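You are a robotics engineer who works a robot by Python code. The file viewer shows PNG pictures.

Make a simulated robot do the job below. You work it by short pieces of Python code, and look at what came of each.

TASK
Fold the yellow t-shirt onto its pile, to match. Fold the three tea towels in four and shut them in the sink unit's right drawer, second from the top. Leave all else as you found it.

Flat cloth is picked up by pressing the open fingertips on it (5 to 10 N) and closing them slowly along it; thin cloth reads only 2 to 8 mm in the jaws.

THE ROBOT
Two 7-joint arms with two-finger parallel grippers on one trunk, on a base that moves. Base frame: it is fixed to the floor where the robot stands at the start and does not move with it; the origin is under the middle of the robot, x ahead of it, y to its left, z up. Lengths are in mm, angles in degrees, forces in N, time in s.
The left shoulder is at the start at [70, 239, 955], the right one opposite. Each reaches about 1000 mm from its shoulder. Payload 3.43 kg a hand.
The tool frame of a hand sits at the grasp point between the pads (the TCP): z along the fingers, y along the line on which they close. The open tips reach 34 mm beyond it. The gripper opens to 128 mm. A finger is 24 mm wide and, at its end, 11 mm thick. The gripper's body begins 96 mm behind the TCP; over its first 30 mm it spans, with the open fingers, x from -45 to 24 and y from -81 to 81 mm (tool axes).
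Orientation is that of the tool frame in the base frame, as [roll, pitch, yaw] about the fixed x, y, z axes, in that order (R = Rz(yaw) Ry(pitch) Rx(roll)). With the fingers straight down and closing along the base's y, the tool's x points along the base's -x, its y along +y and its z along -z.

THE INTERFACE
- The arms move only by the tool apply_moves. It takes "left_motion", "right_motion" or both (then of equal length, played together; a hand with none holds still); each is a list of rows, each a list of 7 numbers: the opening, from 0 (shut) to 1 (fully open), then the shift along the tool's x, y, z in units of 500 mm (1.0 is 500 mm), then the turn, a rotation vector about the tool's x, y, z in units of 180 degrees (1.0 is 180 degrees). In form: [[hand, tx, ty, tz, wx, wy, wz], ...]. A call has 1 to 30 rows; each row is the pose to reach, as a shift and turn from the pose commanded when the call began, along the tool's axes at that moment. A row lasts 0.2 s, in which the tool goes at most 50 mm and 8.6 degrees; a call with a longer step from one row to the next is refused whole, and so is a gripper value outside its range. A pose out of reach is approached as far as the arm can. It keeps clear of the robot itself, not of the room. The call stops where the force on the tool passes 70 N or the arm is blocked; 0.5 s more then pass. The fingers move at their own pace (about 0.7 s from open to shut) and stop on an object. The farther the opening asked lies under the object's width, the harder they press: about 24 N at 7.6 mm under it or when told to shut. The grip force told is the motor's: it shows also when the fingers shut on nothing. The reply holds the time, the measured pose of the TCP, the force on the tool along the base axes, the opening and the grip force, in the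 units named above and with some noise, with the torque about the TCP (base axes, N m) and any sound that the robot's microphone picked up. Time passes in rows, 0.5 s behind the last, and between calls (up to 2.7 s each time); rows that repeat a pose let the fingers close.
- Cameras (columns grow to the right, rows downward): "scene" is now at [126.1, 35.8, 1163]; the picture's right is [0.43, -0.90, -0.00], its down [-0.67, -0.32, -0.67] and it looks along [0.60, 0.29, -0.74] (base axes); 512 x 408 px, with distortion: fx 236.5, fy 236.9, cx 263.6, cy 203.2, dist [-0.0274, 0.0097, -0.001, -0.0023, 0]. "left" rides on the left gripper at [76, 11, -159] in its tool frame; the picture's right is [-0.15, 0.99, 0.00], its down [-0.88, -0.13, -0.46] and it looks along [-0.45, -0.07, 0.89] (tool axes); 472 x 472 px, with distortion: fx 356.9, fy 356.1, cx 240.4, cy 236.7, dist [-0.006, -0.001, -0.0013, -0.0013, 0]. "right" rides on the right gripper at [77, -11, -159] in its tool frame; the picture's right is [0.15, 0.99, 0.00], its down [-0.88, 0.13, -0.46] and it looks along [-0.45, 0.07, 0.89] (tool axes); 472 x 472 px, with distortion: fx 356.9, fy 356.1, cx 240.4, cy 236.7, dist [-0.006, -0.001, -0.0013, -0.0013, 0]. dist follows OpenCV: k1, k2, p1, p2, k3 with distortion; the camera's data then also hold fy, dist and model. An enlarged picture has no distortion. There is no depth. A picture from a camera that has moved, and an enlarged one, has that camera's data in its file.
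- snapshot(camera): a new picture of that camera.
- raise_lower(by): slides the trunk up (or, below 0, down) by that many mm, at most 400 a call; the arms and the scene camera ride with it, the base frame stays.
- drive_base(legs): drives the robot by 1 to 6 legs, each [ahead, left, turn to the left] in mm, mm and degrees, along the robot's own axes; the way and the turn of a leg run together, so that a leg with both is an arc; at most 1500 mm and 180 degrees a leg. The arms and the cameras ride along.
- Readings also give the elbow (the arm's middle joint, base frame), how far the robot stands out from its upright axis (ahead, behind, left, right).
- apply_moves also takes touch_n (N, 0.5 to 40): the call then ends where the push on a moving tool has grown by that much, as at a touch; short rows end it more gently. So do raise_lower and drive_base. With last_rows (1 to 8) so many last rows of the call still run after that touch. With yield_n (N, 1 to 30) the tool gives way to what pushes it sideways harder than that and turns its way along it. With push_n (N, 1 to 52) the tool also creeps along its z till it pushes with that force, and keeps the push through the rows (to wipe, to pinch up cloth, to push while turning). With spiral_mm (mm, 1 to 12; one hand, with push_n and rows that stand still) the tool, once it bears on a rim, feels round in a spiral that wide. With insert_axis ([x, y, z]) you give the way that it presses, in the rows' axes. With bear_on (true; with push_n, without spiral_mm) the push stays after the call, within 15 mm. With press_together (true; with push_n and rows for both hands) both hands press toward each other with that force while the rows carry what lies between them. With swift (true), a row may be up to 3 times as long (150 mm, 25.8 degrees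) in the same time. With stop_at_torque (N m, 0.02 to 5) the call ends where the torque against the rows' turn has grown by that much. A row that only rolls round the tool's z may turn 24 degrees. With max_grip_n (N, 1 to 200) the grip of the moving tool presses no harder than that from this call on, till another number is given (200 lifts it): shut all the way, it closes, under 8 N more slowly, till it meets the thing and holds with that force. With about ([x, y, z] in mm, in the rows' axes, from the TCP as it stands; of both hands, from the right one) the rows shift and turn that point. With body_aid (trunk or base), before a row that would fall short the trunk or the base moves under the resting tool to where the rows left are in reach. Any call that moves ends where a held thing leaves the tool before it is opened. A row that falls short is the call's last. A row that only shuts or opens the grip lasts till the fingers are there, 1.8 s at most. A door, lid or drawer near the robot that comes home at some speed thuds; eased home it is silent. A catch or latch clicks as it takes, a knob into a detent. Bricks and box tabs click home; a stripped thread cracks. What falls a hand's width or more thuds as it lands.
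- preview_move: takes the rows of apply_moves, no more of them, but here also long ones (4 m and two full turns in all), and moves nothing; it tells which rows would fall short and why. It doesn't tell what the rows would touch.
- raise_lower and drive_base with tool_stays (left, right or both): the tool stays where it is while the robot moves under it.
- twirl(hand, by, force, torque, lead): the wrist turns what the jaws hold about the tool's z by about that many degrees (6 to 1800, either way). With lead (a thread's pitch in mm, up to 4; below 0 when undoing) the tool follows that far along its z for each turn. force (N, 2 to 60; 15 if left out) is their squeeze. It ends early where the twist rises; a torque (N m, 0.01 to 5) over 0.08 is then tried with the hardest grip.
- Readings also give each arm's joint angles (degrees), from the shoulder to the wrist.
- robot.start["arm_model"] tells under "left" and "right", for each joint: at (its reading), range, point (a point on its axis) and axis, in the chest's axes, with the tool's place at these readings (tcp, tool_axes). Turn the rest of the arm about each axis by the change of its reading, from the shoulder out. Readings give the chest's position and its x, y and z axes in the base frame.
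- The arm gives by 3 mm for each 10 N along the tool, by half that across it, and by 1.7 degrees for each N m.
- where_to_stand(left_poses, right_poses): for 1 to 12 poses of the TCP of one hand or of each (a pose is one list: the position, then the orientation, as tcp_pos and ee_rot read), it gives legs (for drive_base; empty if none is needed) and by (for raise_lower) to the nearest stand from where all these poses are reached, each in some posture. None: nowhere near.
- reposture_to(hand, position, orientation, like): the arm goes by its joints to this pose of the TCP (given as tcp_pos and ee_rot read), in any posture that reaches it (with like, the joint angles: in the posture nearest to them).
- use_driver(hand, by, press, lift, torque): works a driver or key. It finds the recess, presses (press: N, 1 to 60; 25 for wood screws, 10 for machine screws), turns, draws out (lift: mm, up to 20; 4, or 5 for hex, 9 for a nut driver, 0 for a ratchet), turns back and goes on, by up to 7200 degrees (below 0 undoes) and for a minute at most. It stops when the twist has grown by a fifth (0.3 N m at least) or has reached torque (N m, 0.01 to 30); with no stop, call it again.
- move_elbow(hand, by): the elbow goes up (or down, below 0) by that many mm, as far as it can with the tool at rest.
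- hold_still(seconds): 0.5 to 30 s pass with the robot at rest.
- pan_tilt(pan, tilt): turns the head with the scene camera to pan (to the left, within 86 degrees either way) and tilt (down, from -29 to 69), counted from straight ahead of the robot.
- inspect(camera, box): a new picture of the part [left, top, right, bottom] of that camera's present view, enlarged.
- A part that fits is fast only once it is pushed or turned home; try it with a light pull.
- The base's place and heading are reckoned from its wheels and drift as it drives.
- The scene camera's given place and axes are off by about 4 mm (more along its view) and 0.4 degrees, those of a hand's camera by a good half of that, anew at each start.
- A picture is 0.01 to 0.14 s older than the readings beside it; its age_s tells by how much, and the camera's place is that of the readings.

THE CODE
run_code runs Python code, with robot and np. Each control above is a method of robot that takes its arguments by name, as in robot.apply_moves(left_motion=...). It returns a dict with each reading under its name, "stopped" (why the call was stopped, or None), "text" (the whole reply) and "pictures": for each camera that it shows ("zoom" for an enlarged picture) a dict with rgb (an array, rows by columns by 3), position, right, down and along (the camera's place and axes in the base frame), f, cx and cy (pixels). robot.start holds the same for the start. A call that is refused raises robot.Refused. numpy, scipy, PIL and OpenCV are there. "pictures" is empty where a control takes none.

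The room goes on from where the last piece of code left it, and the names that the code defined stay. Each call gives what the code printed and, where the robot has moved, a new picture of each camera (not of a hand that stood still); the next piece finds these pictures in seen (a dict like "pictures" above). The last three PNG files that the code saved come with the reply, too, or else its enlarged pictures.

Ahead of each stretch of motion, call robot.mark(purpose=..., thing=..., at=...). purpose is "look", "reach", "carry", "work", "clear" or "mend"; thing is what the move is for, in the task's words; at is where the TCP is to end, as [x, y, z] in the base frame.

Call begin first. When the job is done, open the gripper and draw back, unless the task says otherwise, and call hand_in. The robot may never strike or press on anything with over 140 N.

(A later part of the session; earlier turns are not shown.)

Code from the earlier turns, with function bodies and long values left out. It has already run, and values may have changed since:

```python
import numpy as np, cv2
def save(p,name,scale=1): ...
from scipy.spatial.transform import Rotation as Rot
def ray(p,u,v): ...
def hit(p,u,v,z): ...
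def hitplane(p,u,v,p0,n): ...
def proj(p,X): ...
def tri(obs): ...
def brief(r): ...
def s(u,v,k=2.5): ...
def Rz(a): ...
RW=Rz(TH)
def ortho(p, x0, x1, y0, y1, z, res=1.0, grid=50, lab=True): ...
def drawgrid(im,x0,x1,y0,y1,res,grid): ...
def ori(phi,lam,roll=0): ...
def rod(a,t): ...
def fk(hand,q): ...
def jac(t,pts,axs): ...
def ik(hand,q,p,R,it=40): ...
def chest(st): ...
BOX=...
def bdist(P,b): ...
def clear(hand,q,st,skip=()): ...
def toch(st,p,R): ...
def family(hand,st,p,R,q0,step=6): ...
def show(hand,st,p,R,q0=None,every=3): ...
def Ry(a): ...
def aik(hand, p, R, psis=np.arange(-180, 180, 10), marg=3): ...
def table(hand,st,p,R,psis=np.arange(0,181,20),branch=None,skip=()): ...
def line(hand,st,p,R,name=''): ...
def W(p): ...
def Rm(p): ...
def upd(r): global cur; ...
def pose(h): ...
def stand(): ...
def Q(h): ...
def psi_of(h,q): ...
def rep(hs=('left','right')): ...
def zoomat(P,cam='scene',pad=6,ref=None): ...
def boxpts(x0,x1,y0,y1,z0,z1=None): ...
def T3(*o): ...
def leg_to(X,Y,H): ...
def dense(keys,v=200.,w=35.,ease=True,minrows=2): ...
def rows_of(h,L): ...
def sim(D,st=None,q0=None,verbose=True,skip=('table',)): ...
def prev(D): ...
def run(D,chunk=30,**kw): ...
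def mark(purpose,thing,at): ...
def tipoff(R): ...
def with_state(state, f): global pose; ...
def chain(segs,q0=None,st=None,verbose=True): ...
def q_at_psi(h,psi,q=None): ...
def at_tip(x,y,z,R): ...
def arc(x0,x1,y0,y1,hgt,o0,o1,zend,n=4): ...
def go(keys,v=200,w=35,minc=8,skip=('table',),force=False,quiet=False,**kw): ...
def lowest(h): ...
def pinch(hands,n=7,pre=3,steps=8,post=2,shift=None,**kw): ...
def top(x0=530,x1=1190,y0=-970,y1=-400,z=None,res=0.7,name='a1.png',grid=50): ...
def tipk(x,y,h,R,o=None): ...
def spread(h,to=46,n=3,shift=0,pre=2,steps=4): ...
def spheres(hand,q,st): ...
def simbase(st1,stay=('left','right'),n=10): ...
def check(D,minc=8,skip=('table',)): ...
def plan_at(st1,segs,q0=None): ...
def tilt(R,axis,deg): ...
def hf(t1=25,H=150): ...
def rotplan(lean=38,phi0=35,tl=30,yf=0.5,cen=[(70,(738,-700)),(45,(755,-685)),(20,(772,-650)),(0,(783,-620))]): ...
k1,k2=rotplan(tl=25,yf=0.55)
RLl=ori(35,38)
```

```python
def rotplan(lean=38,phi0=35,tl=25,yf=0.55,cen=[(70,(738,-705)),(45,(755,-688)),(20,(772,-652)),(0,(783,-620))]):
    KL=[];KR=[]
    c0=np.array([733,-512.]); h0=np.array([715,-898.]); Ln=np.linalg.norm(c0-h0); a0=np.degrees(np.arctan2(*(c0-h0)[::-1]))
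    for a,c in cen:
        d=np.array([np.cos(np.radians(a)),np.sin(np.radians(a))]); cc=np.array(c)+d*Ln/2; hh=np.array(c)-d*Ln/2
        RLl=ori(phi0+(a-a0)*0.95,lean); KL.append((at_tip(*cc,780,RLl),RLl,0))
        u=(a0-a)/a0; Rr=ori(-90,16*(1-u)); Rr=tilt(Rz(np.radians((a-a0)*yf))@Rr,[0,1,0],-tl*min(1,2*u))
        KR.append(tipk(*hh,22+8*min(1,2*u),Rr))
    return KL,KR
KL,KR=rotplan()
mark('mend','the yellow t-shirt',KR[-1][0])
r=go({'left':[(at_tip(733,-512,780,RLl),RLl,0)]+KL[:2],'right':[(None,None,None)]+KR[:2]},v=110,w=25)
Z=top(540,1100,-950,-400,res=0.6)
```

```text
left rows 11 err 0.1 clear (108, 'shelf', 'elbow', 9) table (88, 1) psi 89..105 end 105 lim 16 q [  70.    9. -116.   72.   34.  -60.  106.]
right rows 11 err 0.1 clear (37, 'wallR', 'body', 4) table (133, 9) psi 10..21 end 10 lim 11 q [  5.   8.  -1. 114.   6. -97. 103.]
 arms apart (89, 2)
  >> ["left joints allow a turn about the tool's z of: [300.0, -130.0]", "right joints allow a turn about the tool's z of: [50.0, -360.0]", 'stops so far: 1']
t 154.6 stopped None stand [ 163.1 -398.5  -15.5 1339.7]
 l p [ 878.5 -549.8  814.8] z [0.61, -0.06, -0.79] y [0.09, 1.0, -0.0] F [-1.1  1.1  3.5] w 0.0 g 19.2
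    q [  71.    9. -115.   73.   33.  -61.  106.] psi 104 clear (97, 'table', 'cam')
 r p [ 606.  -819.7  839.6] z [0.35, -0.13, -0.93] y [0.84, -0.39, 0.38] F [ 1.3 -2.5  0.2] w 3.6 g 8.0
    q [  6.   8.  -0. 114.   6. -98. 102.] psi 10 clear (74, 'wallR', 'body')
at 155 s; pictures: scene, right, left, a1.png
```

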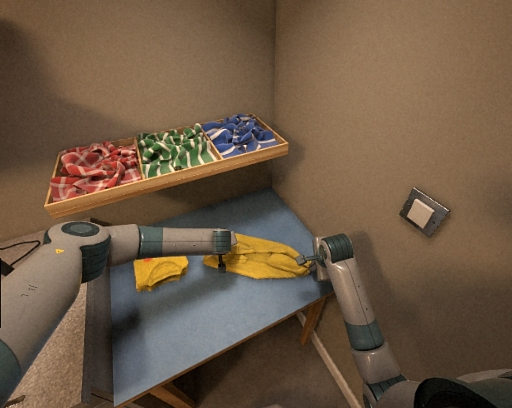

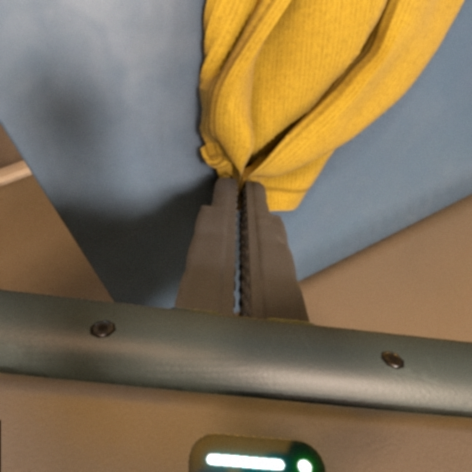

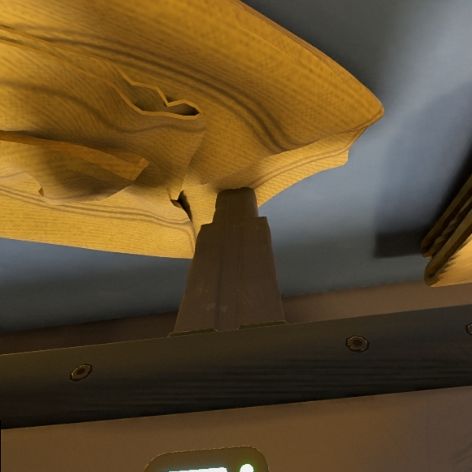

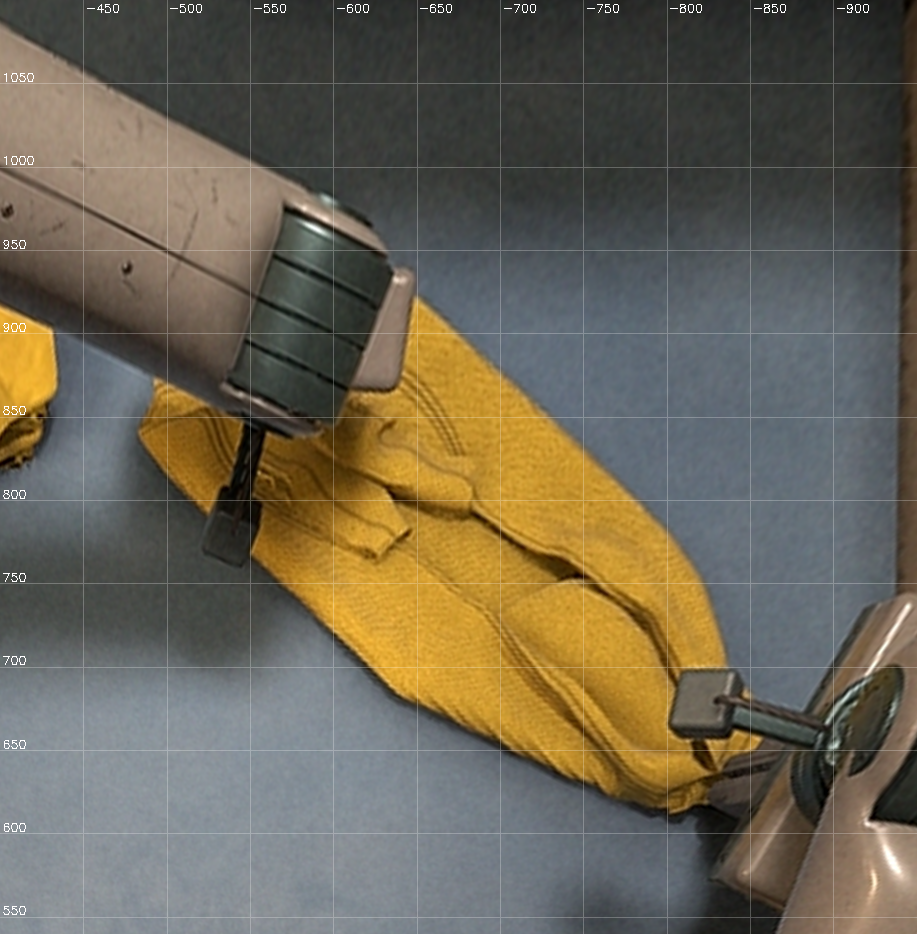

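```python
KL2=[(KL[2][0]+[5,2,0],KL[2][1],0),(KL[3][0]+[12,0,0],KL[3][1],0)]
r=go({'left':KL2,'right':KR[2:]},v=110,w=25)
Z=top(520,1100,-900,-380,res=0.6)
```

```text
left rows 12 err 0.1 clear (48, 'shelf', 'fore', 9) table (92, 11) psi 105..121 end 111 lim 20 q [  69.    2. -116.   33.   99.  -20.    2.]
right rows 12 err 0.0 clear (78, 'wallR', 'body', 0) table (134, 0) psi -15..9 end -15 lim 13 q [ -7. -10. -11. 124.  -8. -94. 128.]
 arms apart (154, 0)
  >> ["left joints allow a turn about the tool's z of: [170.0, -170.0]", "right joints allow a turn about the tool's z of: [0.0, -360.0]", 'stops so far: 1']
t 158.1 stopped None stand [ 162.2 -397.3  -15.5 1340.1]
 l p [ 981.6 -610.1  815.3] z [0.41, -0.46, -0.79] y [0.74, 0.67, 0.0] F [-1.2  2.1  9.7] w 0.0 g 19.0
    q [  68.    3. -111.   34.   92.  -22.    4.] psi 106 clear (48, 'shelf', 'fore')
 r p [ 575.4 -619.2  838.3] z [0.42, -0.0, -0.91] y [0.61, -0.74, 0.28] F [ 1.8 -2.7  0. ] w 3.6 g 7.6
    q [ -6.  -8. -13. 124.  -7. -95. 131.] psi -12 clear (144, 'table', 'body')
at 158 s; pictures: scene, right, left, a1.png
```

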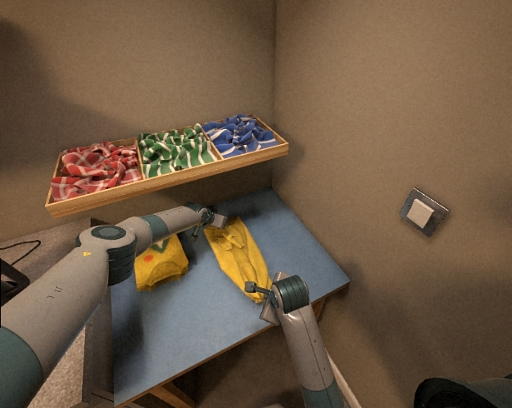

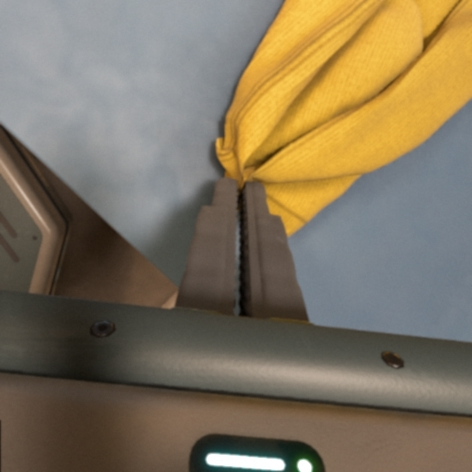

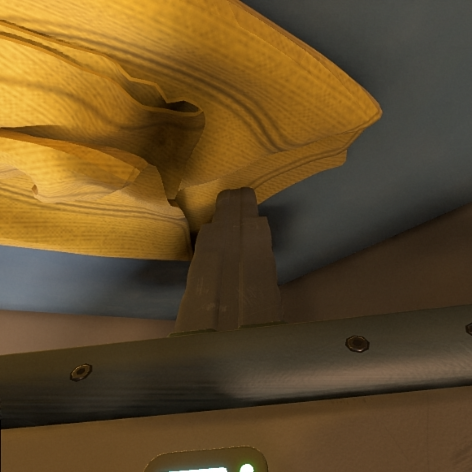

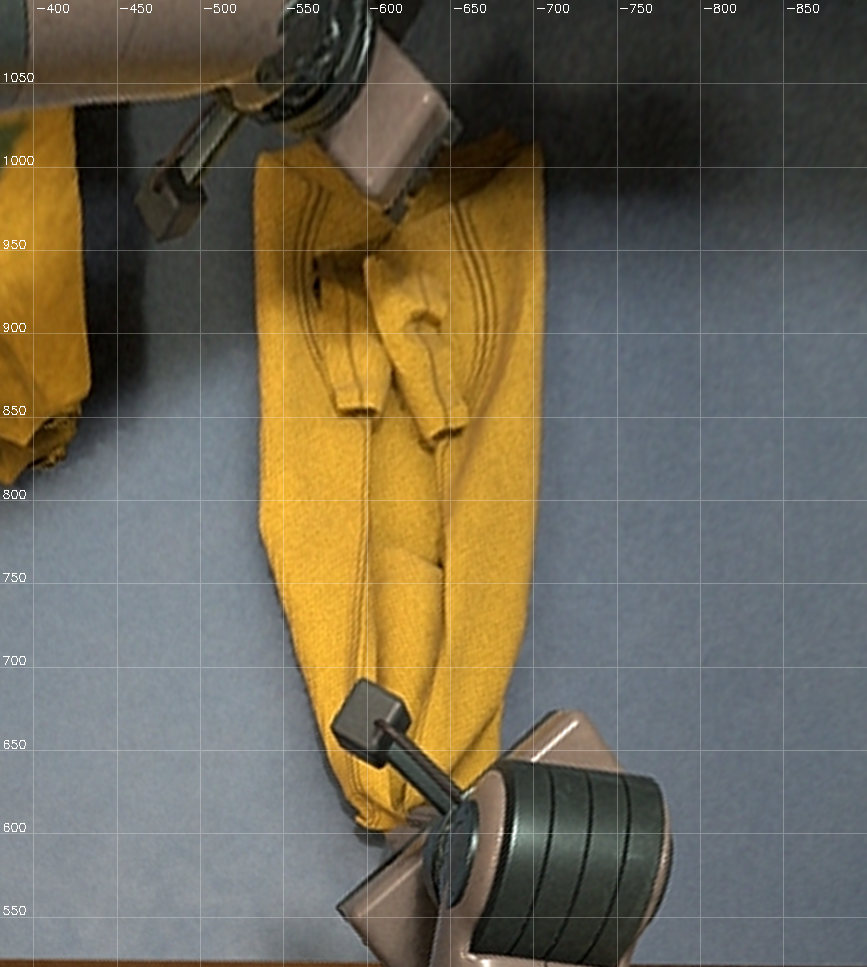

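```python
ZT=780.
BOX['table']=([523,-933,740],[1150,-152,780])
mark('clear','the yellow t-shirt',(600,-720,890))
p,R=pose('right'); pl,Rl=pose('left')
k={'right':[(p+[0,0,-10],None,0),(p+[0,0,-10],None,30),(p+[0,-10,35],None,36),tipk(610,-690,85,tilt(ori(-70,0),[0,1,0],-25),36),tipk(625,-730,95,ori(-10,25),36)],
   'left':[(pl+[0,0,12],None,0),(pl+[-10,5,35],None,10),tipk(900,-560,70,ori(-35,38),30),tipk(750,-470,90,ori(-15,28),36),tipk(650,-420,100,ori(0,18),36)]}
r=go(k,v=170,w=40)
Z=top(520,1100,-900,-380,res=0.6); save(Z,'a2.png',2)
```

```text
left rows 24 err 0.1 clear (18, 'shelf', 'fore', 2) table (92, 0) psi 98..122 end 98 lim 18 q [  76.   27. -112.  126.   47.  -85.  123.]
right rows 24 err 0.1 clear (-46, 'wallR', 'elbow', 23) table (121, 1) psi -12..49 end 49 lim 11 q [ 23.  34. -42. 125.  25. -96.  47.]
 arms apart (104, 8)
!! right wallR elbow 19
Traceback (most recent call last):
  File "code79", line 8, in <module>
    r=go(k,v=170,w=40)
  File "code30", line 14, in go
    if not force and not check(D,minc,skip): raise RuntimeError('path not clear')
                                             ^^^^^^^^^^^^^^^^^^^^^^^^^^^^^^^^^^^^
RuntimeError: path not clear
at 158 s; pictures: none, as the robot has not moved
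```

```python
k={'right':[(p+[0,0,-10],None,0),(p+[0,0,-10],None,30),(p+[0,-10,35],None,36)],
   'left':[(pl+[0,0,10],None,0),(pl+[-10,5,22],None,10),tipk(880,-560,50,ori(-40,38),30)]}
r=go(k,v=150,w=40)
k2={'right':[tipk(590,-690,110,tilt(ori(-70,0),[0,1,0],-28),36),tipk(625,-720,90,ori(-10,28),36)],
   'left':[tipk(730,-480,110,ori(-20,28),36),tipk(650,-430,100,ori(0,18),36)]}
for st1 in [(80,-380,-12,1400),(80,-350,-15,1400)]: plan_at(st1,[k2])
```

```text
left rows 9 err 0.1 clear (31, 'shelf', 'fore', 3) table (90, 0) psi 105..120 end 109 lim 22 q [  76.   20. -117.   85.   32.  -39.   78.]
right rows 9 err 0.1 clear (201, 'casing', 'upper', 0) table (121, 2) psi -12..-11 end -11 lim 14 q [  -3.   -8.  -13.  128.   -7. -101.  130.]
 arms apart (135, 8)
  >> ["left joints allow a turn about the tool's z of: [290.0, -180.0]", "right joints allow a turn about the tool's z of: [0.0, -360.0]", 'stops so far: 1']
t 161.2 stopped None stand [ 163.9 -397.5  -15.5 1339.9]
 r p [ 576.  -630.   872.5] z [0.42, -0.01, -0.91] y [0.61, -0.74, 0.29] F [ 0.7 -1.1 -0.7] w 36.8 g 0.0
    q [  -4.   -8.  -12.  128.   -7. -101.  129.] psi -11 clear (167, 'table', 'body')
 l p [ 862.  -547.8  853.2] z [0.47, -0.4, -0.79] y [0.65, 0.76, 0.0] F [ 0.6 -0.  -0.4] w 28.1 g 0.0
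    q [  72.   22. -110.   86.   33.  -42.   72.] psi 102 clear (93, 'shelf', 'wrist')
left psi 102 [  72.   22. -110.   86.   33.  -42.   72.] err 0.0 first (96, 'shelf', 'wrist') min (96, 'shelf', 'wrist') last (127, 'shelf', 'body') elbow [ 600. -113. 1267.]
right psi -11 [  -4.   -8.  -12.  128.   -7. -101.  129.] err 0.0 first (202, 'casing', 'upper') min (202, 'casing', 'upper') last (219, 'casing', 'upper') elbow [ 115. -564.  976.]
{'left': array([ 786., -487.,  913.]), 'right': array([ 506., -587.,  933.])}
left rows 21 err 0.1 clear (131, 'shelf', 'body', 0) table (186, 0) psi 92..102 end 92 lim 36 q [  68.   22. -104.  104.   46.  -78.  104.]
right rows 21 err 0.1 clear (-11, 'wallR', 'elbow', 20) table (195, 16) psi -10..50 end 50 lim 14 q [ 22.  33. -43. 109.  20. -81.  44.]
 arms apart (128, 3)
left psi 102 [  72.   22. -110.   86.   33.  -42.   72.] err 0.0 first (96, 'shelf', 'wrist') min (96, 'shelf', 'wrist') last (129, 'shelf', 'body') elbow [ 613. -110. 1267.]
right psi -11 [  -4.   -8.  -12.  128.   -7. -101.  129.] err 0.0 first (205, 'casing', 'upper') min (205, 'casing', 'upper') last (249, 'casing', 'upper') elbow [ 106. -535.  976.]
{'left': array([ 780., -494.,  913.]), 'right': array([ 494., -579.,  933.])}
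left rows 21 err 0.1 clear (133, 'shelf', 'body', 0) table (186, 0) psi 91..102 end 91 lim 36 q [  68.   22. -104.  103.   47.  -79.  106.]
right rows 21 err 0.1 clear (3, 'casing', 'elbow', 20) table (195, 16) psi -10..50 end 50 lim 14 q [ 24.  32. -43. 106.  23. -79.  40.]
 arms apart (126, 3)
at 161 s; pictures: scene, right, left
```

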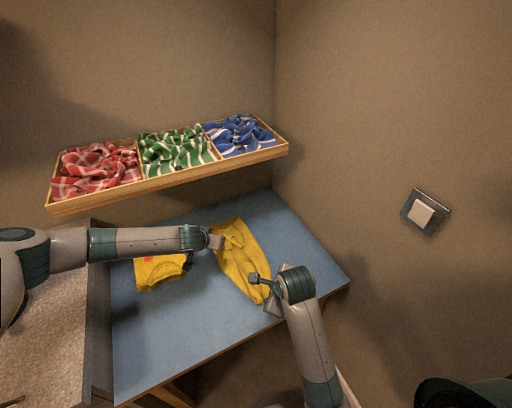

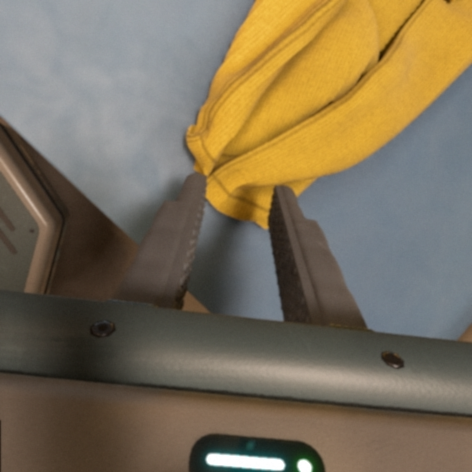

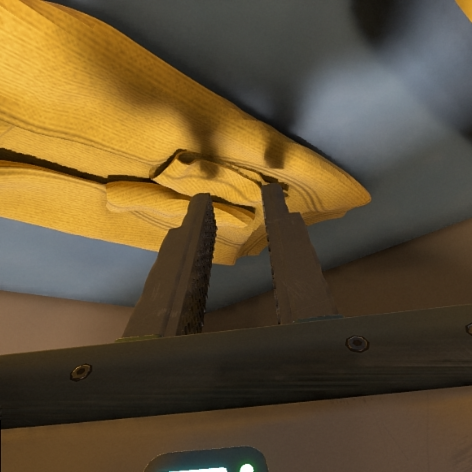

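```python
R19=seen['right']
save(ortho(R19,540,800,-740,-500,785,0.28,20),'a1.png')
Z=zoomat(boxpts(570,800,-720,-520,780,800)); save(Z,'a2.png',2)
```

```text
at 161 s; pictures: a1.png, a2.png
```

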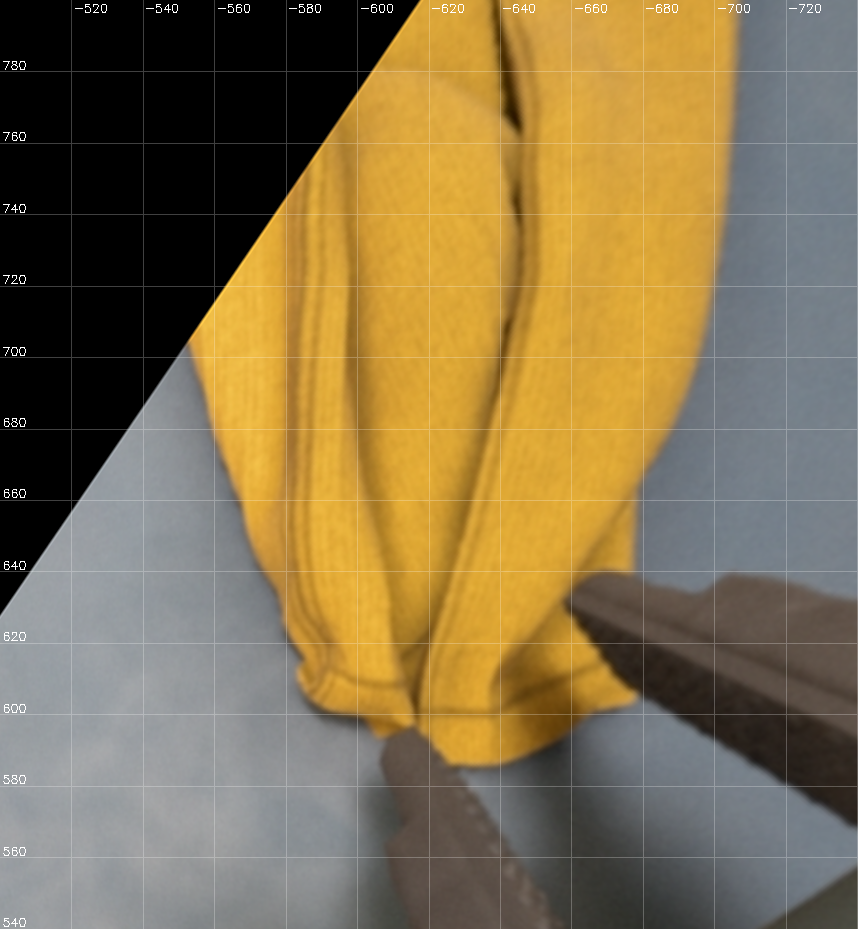

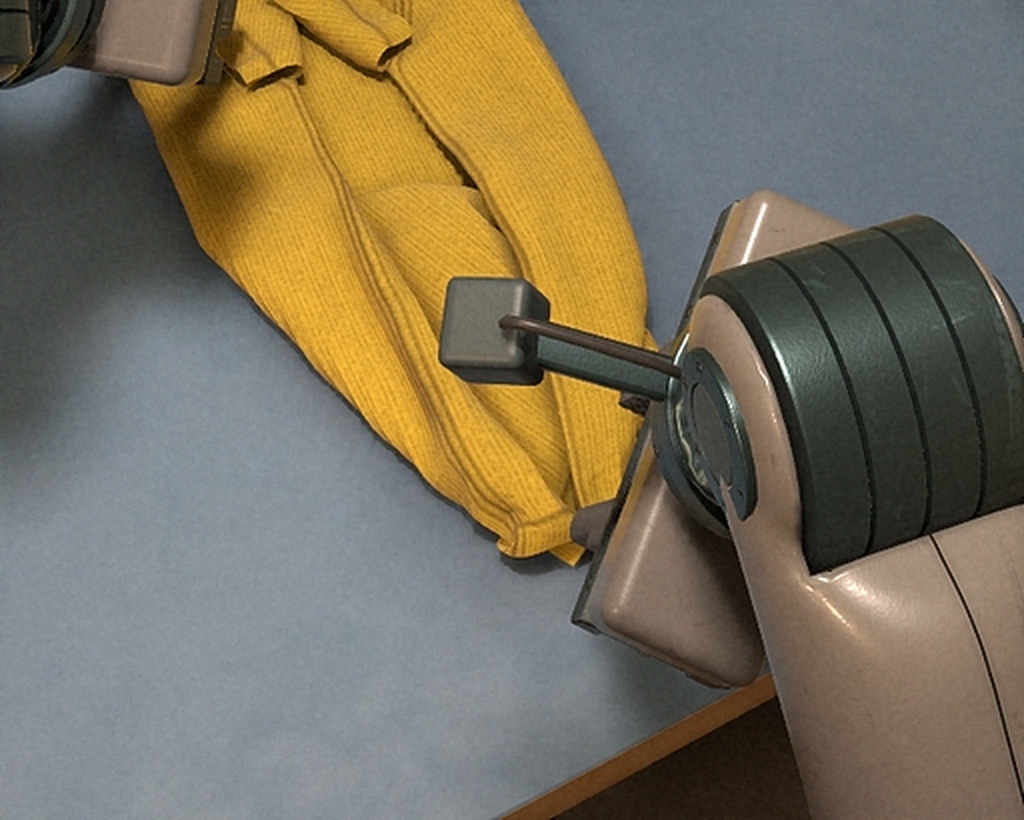

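```python
def repost(h,p,R,psi,near=None):
    st=stand(); sols=[q for ps,q in aik(h,*toch(st,p,R),np.array([psi]))]
    q=min(sols,key=lambda x:np.abs(x-(Q(h) if near is None else near)).sum())
    q0=Q(h); worst=min(clear(h,q0+(q-q0)*u,st,('table',)) for u in np.linspace(0,1,15))
    zmin=min((chest(st)[1]@fk(h,q0+(q-q0)*u)[0]+chest(st)[0])[2] for u in np.linspace(0,1,15))
    print('repost',h,q.round(0),'worst',worst,'zmin %.0f'%zmin)
    if worst[0]<30: raise RuntimeError('not clear')
    r=upd(robot.reposture_to(hand=h,position=W(p).tolist(),orientation=Rot.from_matrix(RW@R).as_euler('xyz',degrees=True).tolist(),like=q.tolist()))
    if r['stopped']: print('STOPPED',r['stopped'])
    rep((h,)); return r
Rr=ori(0,28)
mark('mend','the yellow t-shirt',tipk(598,-640,90,Rr)[0])
r=upd(robot.drive_base(legs=[leg_to(85,-380,-11)])); r=upd(robot.raise_lower(by=60))
r=repost('right',tipk(598,-640,90,Rr)[0],Rr,0)
r=go({'left':[tipk(720,-440,110,ori(-20,28),36),tipk(630,-400,90,ori(0,22),36)]},w=45)
```

```text
repost right [  3.  -0.  -9. 116.   1. -91.  -2.] worst (215, 'casing', 'elbow') zmin 900
t 169.0 stopped None stand [  89.7 -379.4  -11.2 1401.1]
 r p [ 582.3 -639.9  899.4] z [0.47, 0.0, -0.88] y [0.0, 1.0, 0.0] F [ 1.4 -2.1  0.3] w 36.8 g 0.0
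    q [  2.   0. -10. 117.   1. -91.  -1.] psi 0 clear (199, 'table', 'body')
left rows 8 err 0.1 clear (127, 'shelf', 'body', 0) table (188, 0) psi 90..102 end 90 lim 33 q [  65.   24. -106.  111.   37.  -82.  109.]
 arms apart (99, 5)
  >> ["left joints allow a turn about the tool's z of: [310.0, -140.0]", 'stops so far: 1']
t 171.0 stopped None stand [  89.2 -379.3  -11.2 1400.5]
 l p [ 617.1 -400.2  901.7] z [0.37, -0.0, -0.93] y [0.0, 1.0, -0.0] F [0.7 0.1 0.2] w 35.3 g 0.1
    q [  65.   24. -106.  111.   37.  -82.  109.] psi 90 clear (134, 'kettle', 'elbow')
at 171 s; pictures: scene, right, left
```

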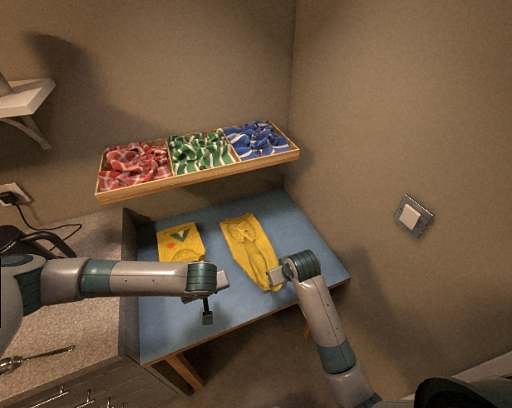

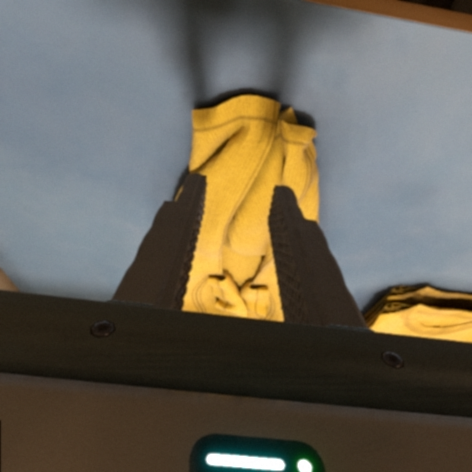

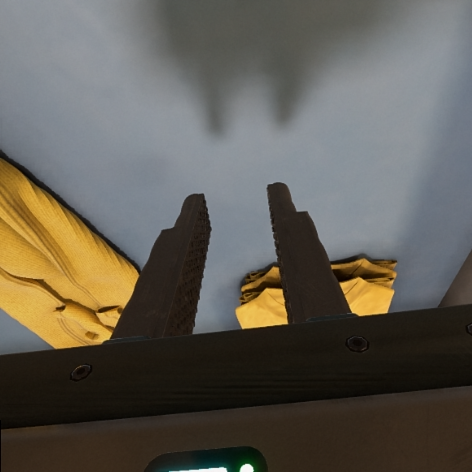

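```python
R20=seen['right']
a=robot.inspect(camera='right',box=[170,70,340,200])['pictures']['zoom']; save(a,'a1.png',2)
save(ortho(R20,540,800,-740,-500,790,0.28,20),'a2.png'); save(ortho(R19,540,800,-740,-500,790,0.28,20),'a3.png')
```

```text
at 171 s; pictures: a1.png, a2.png, a3.png
```

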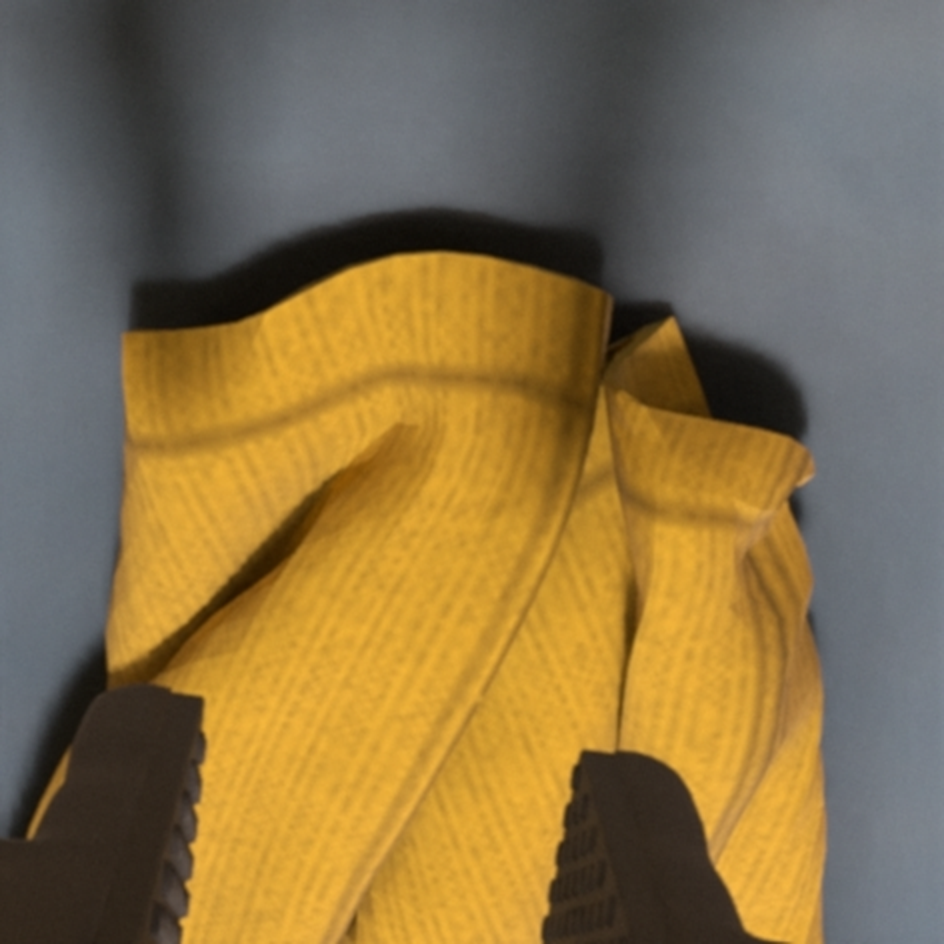

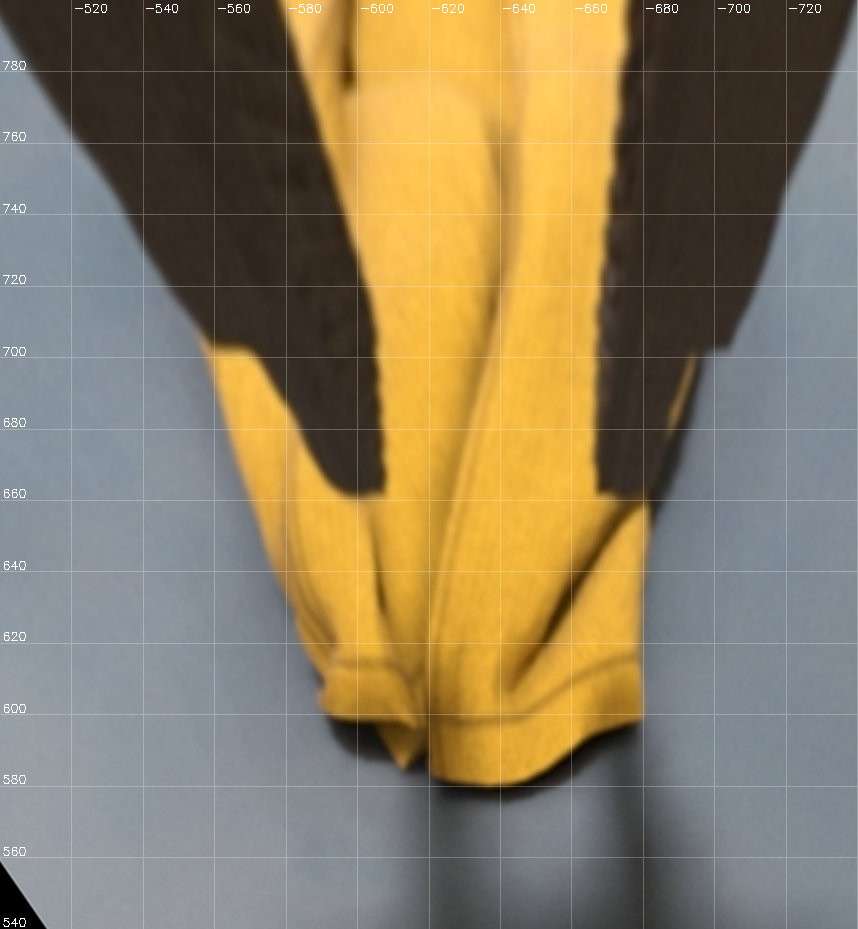

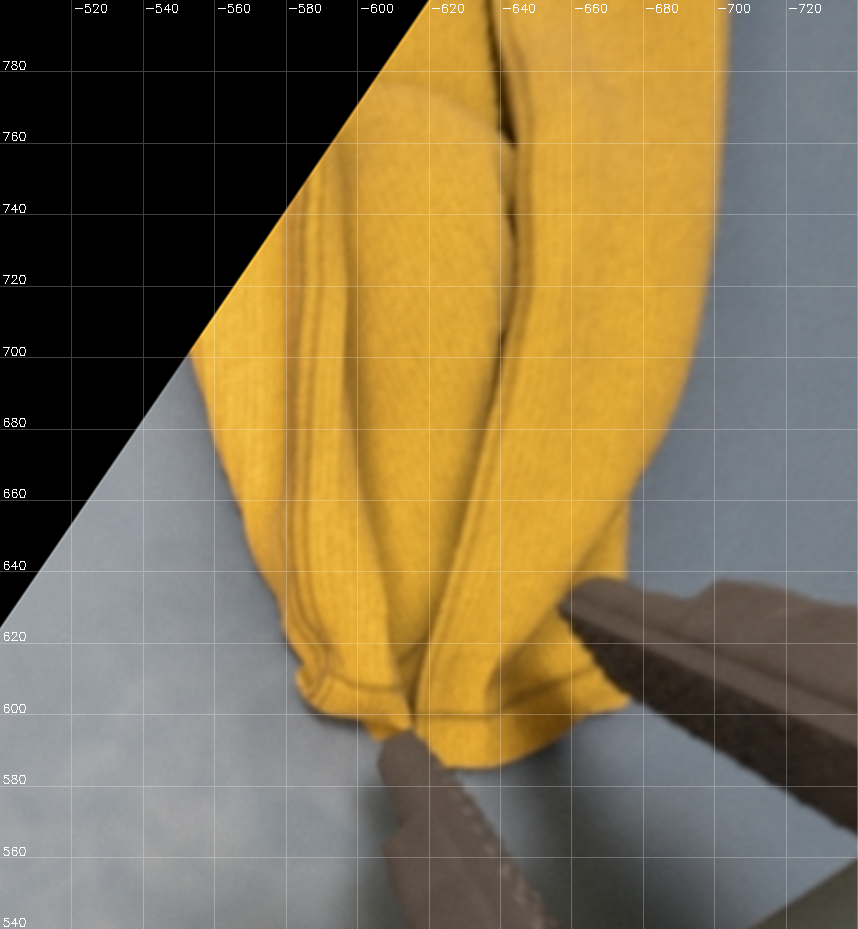

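```python
mark('mend','the yellow t-shirt',at_tip(589,-636,783,Rr))
r=go({'right':[(at_tip(589,-636,800,Rr),Rr,32),(at_tip(589,-636,784,Rr),Rr,32)]},v=90,quiet=True)
r=pinch(('right',),n=5,pre=3,steps=3,post=1)
r=go({'right':[tipk(598,-650,45,Rr),tipk(600,-720,60,Rr),tipk(600,-770,35,Rr)]},v=110)
Z=top(520,1100,-900,-380,res=0.6)
```

```text
>> ["right joints allow a turn about the tool's z of: [20.0, -290.0]", 'stops so far: 1']
['stops so far: 1']
t 175.8 stopped None stand [  88.5 -378.9  -11.2 1400.5]
 r p [ 584.7 -635.7  817. ] z [0.47, -0.0, -0.88] y [-0.01, 1.0, -0.01] F [ 0.5 -1.4  6. ] w 3.6 g 23.6
    q [ -0.   0. -10. 105.   1. -76.  -1.] psi 1 clear (116, 'table', 'body')
[array([ 592. , -635.8,  782.3])]
right rows 11 err 0.0 clear (102, 'wallR', 'body', 10) table (117, 0) psi 0..14 end 14 lim 23 q [  3.  11.  -0. 105.  15. -80.  -8.]
 arms apart (104, 1)
  >> ["right joints allow a turn about the tool's z of: [60.0, -280.0]", 'stops so far: 1']
t 178.5 stopped None stand [  89.1 -380.   -11.2 1400.4]
 r p [ 583.7 -771.5  842.5] z [0.47, 0.0, -0.88] y [0.0, 1.0, 0.0] F [ 1.1 -2.  -0.1] w 3.6 g 24.0
    q [  3.  11.  -0. 105.  16. -80.  -8.] psi 15 clear (99, 'wallR', 'body')
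at 179 s; pictures: scene, right, a1.png
```

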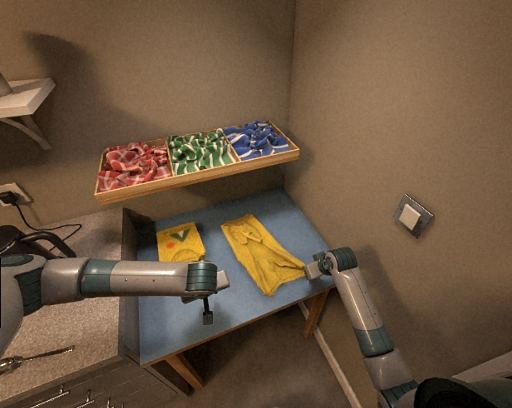

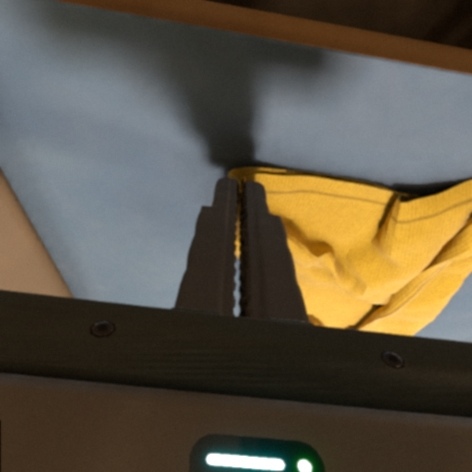

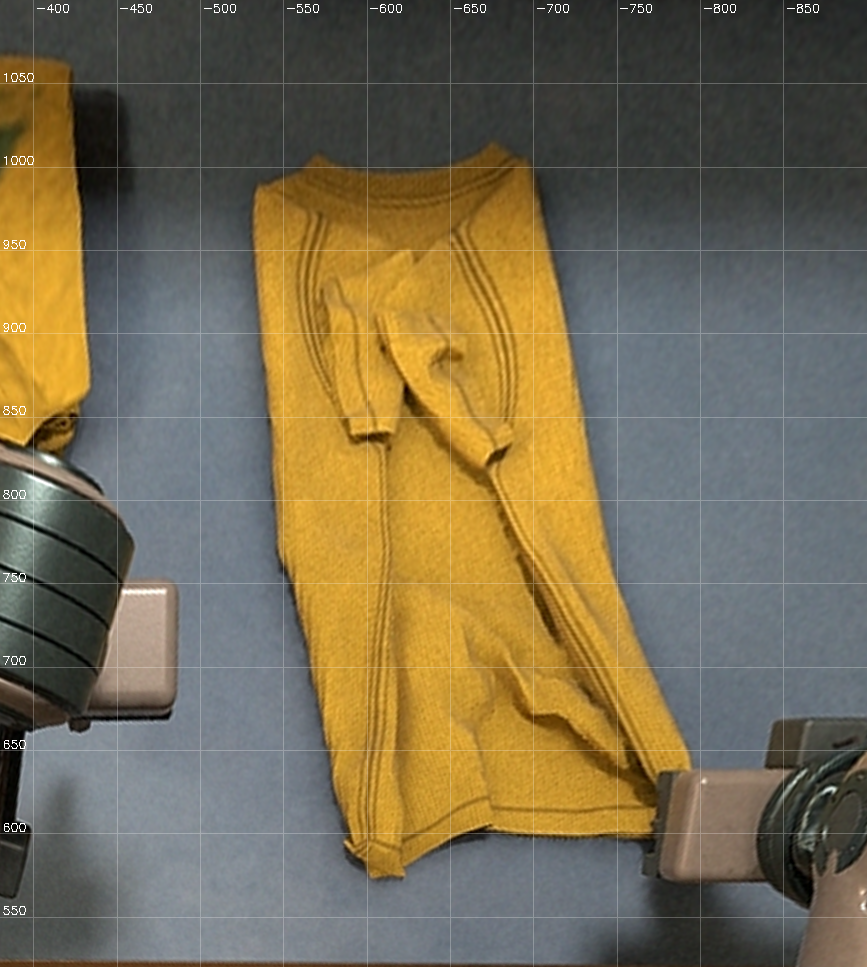

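```python
Rl=ori(0,24)
mark('mend','the yellow t-shirt',at_tip(585,-598,783,Rl))
r=go({'left':[tipk(600,-520,70,Rl,40),(at_tip(583,-596,820,Rl),Rl,40)]})
L21=robot.snapshot(camera='left')['pictures']['left']
a=zoomat(boxpts(560,660,-660,-560,790),cam='left',ref=L21); save(a,'a1.png',2); save(ortho(L21,520,720,-700,-520,792,0.25,20),'a2.png')
```

```text
left rows 8 err 0.1 clear (137, 'kettle', 'elbow', 0) table (156, 7) psi 80..90 end 80 lim 20 q [  58.   -3. -105.   84.   36.  -83.  110.]
 arms apart (34, 7)
  >> ["left joints allow a turn about the tool's z of: [310.0, -100.0]", 'stops so far: 1']
t 181.3 stopped None stand [  88.9 -381.2  -11.2 1400.6]
 l p [ 578.5 -595.4  854.6] z [0.41, 0.0, -0.91] y [0.01, 1.0, 0.0] F [-0.1  0.7  0. ] w 39.3 g 0.1
    q [  59.   -3. -105.   84.   36.  -83.  111.] psi 81 clear (158, 'table', 'body')
at 181 s; pictures: scene, left, a1.png, a2.png
```

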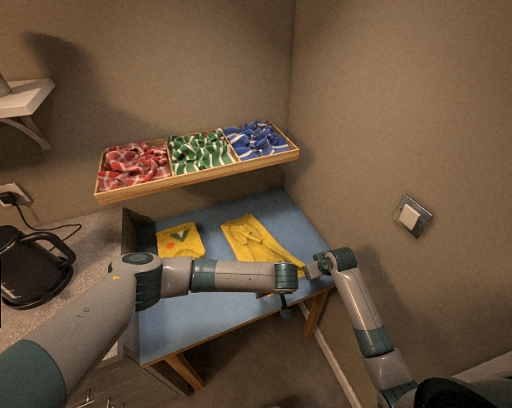

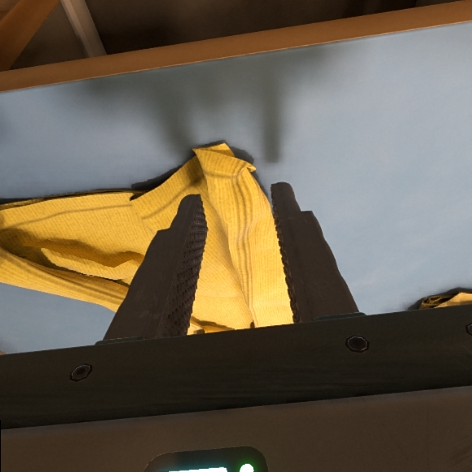

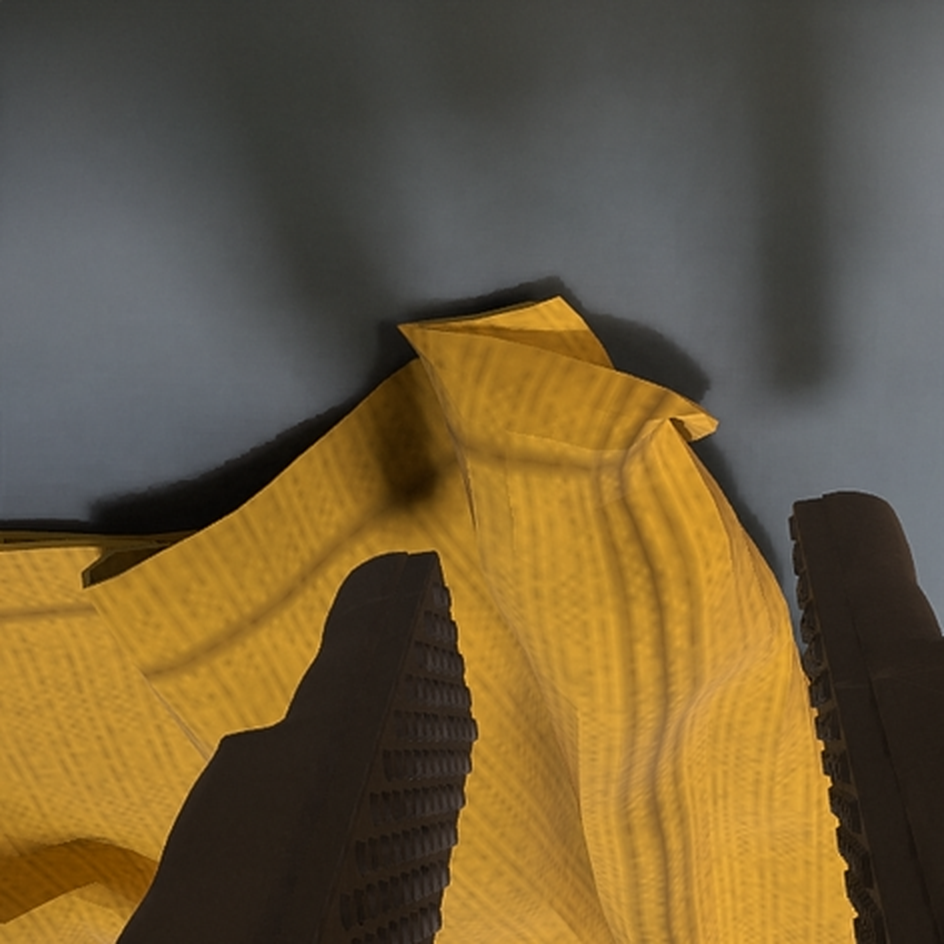

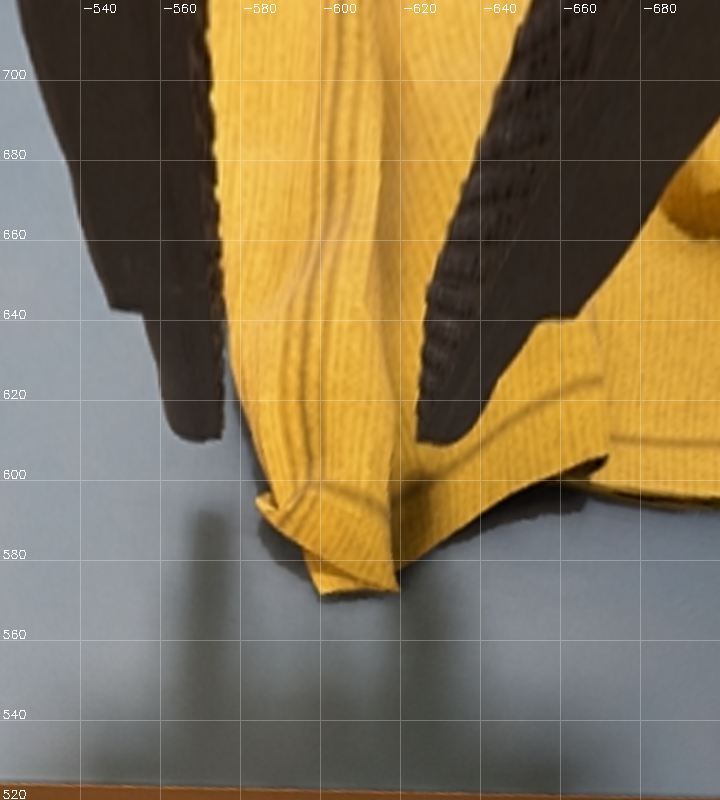

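```python
r=go({'left':[(at_tip(596,-592,802,Rl),Rl,30),(at_tip(596,-592,787,Rl),Rl,30)]},v=70,quiet=True)
p,R=pose('left')
r=go({'left':[(p+[0,-3,0],None,14),(p+[0,-6,0],None,0)]},v=15,quiet=True); rep(('left',))
r=go({'left':[tipk(603,-585,45,Rl),tipk(600,-520,60,Rl)],'right':[tipk(600,-771,45,Rr),tipk(600,-771,55,Rr)]},v=100)
Z=top(520,1100,-900,-380,res=0.6)
```

```text
>> ["left joints allow a turn about the tool's z of: [300.0, -100.0]", 'stops so far: 1']
  >> ["left joints allow a turn about the tool's z of: [300.0, -100.0]", 'stops so far: 1']
t 184.6 stopped None stand [  88.9 -381.2  -11.2 1400.6]
 l p [ 591.6 -596.9  822.5] z [0.41, -0.0, -0.91] y [-0.0, 1.0, -0.0] F [-0.1  1.   0.3] w 2.3 g 13.4
    q [  56.   -3. -105.   78.   34.  -79.  108.] psi 80 clear (126, 'table', 'body')
left rows 8 err 0.0 clear (194, 'counter', 'elbow', 7) table (127, 0) psi 80..83 end 83 lim 20 q [  60.    8. -105.   97.   35.  -85.  112.]
right rows 8 err 0.1 clear (99, 'wallR', 'body', 0) table (140, 0) psi 15..15 end 15 lim 32 q [  4.  11.  -0. 107.  15. -83.  -7.]
 arms apart (35, 0)
  >> ["left joints allow a turn about the tool's z of: [320.0, -120.0]", "right joints allow a turn about the tool's z of: [60.0, -280.0]", 'stops so far: 1']
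t 187.5 stopped None stand [  89.1 -380.8  -11.2 1400. ]
 l p [ 585.8 -520.5  871.2] z [0.4, -0.0, -0.91] y [-0.0, 1.0, -0.0] F [ 0.  -0.4 -0.1] w 2.3 g 13.7
    q [  60.    8. -105.   98.   35.  -86.  113.] psi 83 clear (175, 'table', 'body')
 r p [ 583.5 -770.3  865.5] z [0.47, -0.01, -0.88] y [0.0, 1.0, -0.0] F [ 1.3 -2.  -0.4] w 3.6 g 24.0
    q [  3.  11.  -0. 108.  15. -83.  -7.] psi 15 clear (101, 'wallR', 'body')
at 187 s; pictures: scene, right, left, a1.png
```

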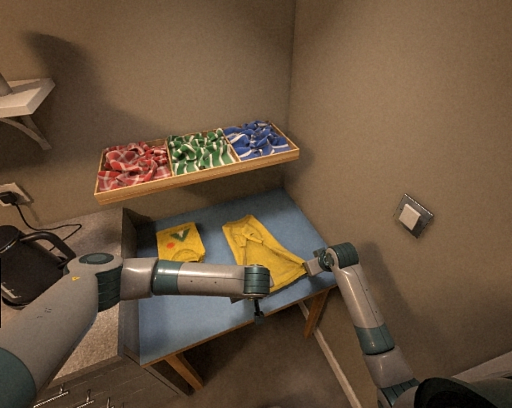

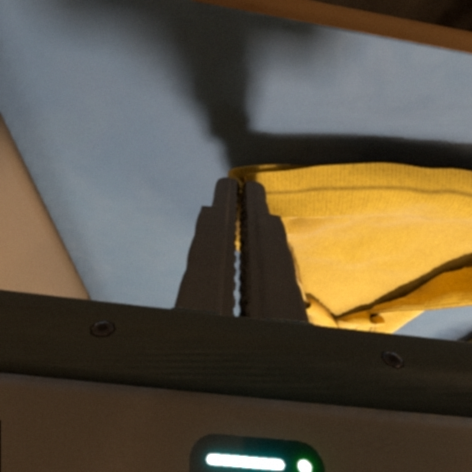

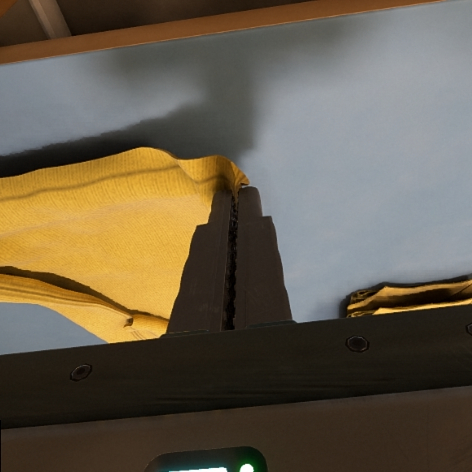

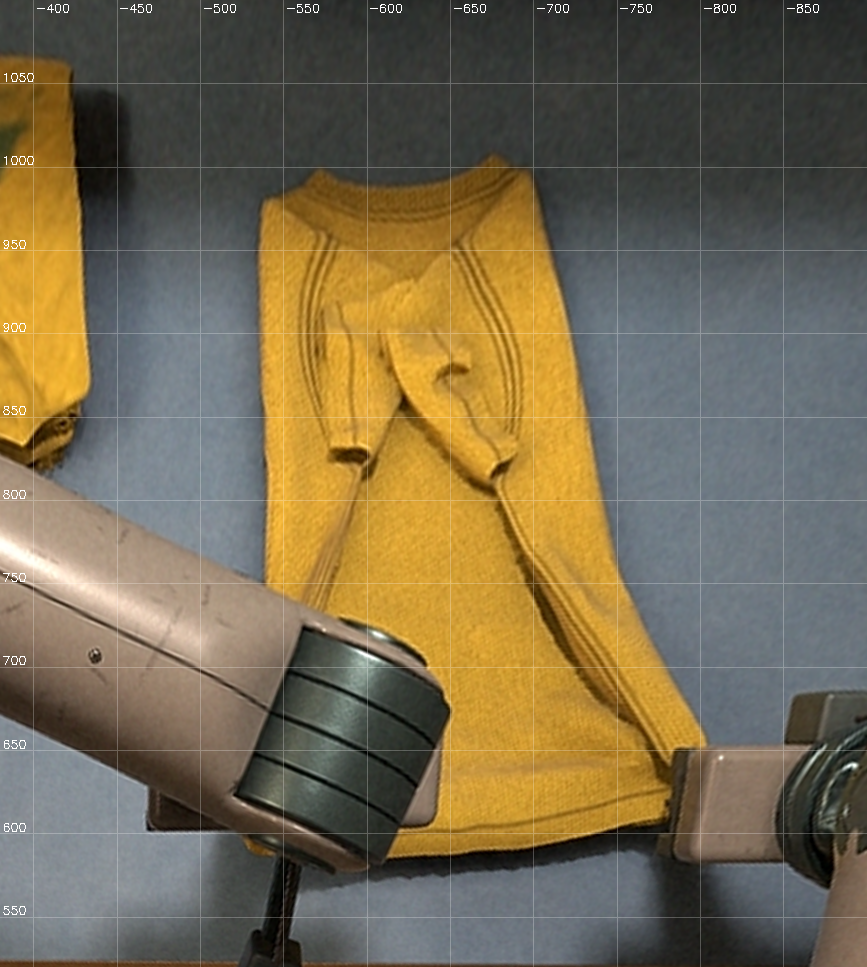

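```python
Rl2=tilt(Rl,[1,0,0],-12)
print(Rl2[:,2])
r=go({'left':[tipk(590,-520,35,Rl),tipk(585,-522,14,Rl2)],'right':[tipk(598,-792,35,Rr),tipk(598,-796,13,Rr)]},v=80)
Z=top(520,1100,-900,-380,res=0.6)
```

```text
[ 0.4 -0.2 -0.9]
left rows 7 err 0.1 clear (153, 'counter', 'elbow', 6) table (111, 6) psi 82..83 end 82 lim 30 q [  54.   13. -107.   99.   23.  -73.  118.]
right rows 7 err 0.1 clear (76, 'wallR', 'body', 5) table (119, 6) psi 15..17 end 17 lim 32 q [  3.  13.   1. 101.  18. -76. -10.]
 arms apart (108, 0)
  >> ["left joints allow a turn about the tool's z of: [330.0, -120.0]", "right joints allow a turn about the tool's z of: [70.0, -280.0]", 'stops so far: 1']
t 189.4 stopped None stand [  88.8 -380.5  -11.2 1401. ]
 l p [ 571.7 -515.8  824.5] z [0.41, -0.19, -0.89] y [0.0, 0.98, -0.2] F [ 0.2 -0.8  0.4] w 2.1 g 24.5
    q [  55.   13. -107.   99.   22.  -73.  118.] psi 82 clear (114, 'table', 'body')
 r p [ 582.  -795.3  823.9] z [0.47, -0.0, -0.88] y [-0.0, 1.0, -0.0] F [ 0.6 -0.3  1.3] w 3.6 g 23.9
    q [  3.  12.   1. 101.  17. -76. -10.] psi 17 clear (76, 'wallR', 'body')
at 189 s; pictures: scene, right, left, a1.png
```

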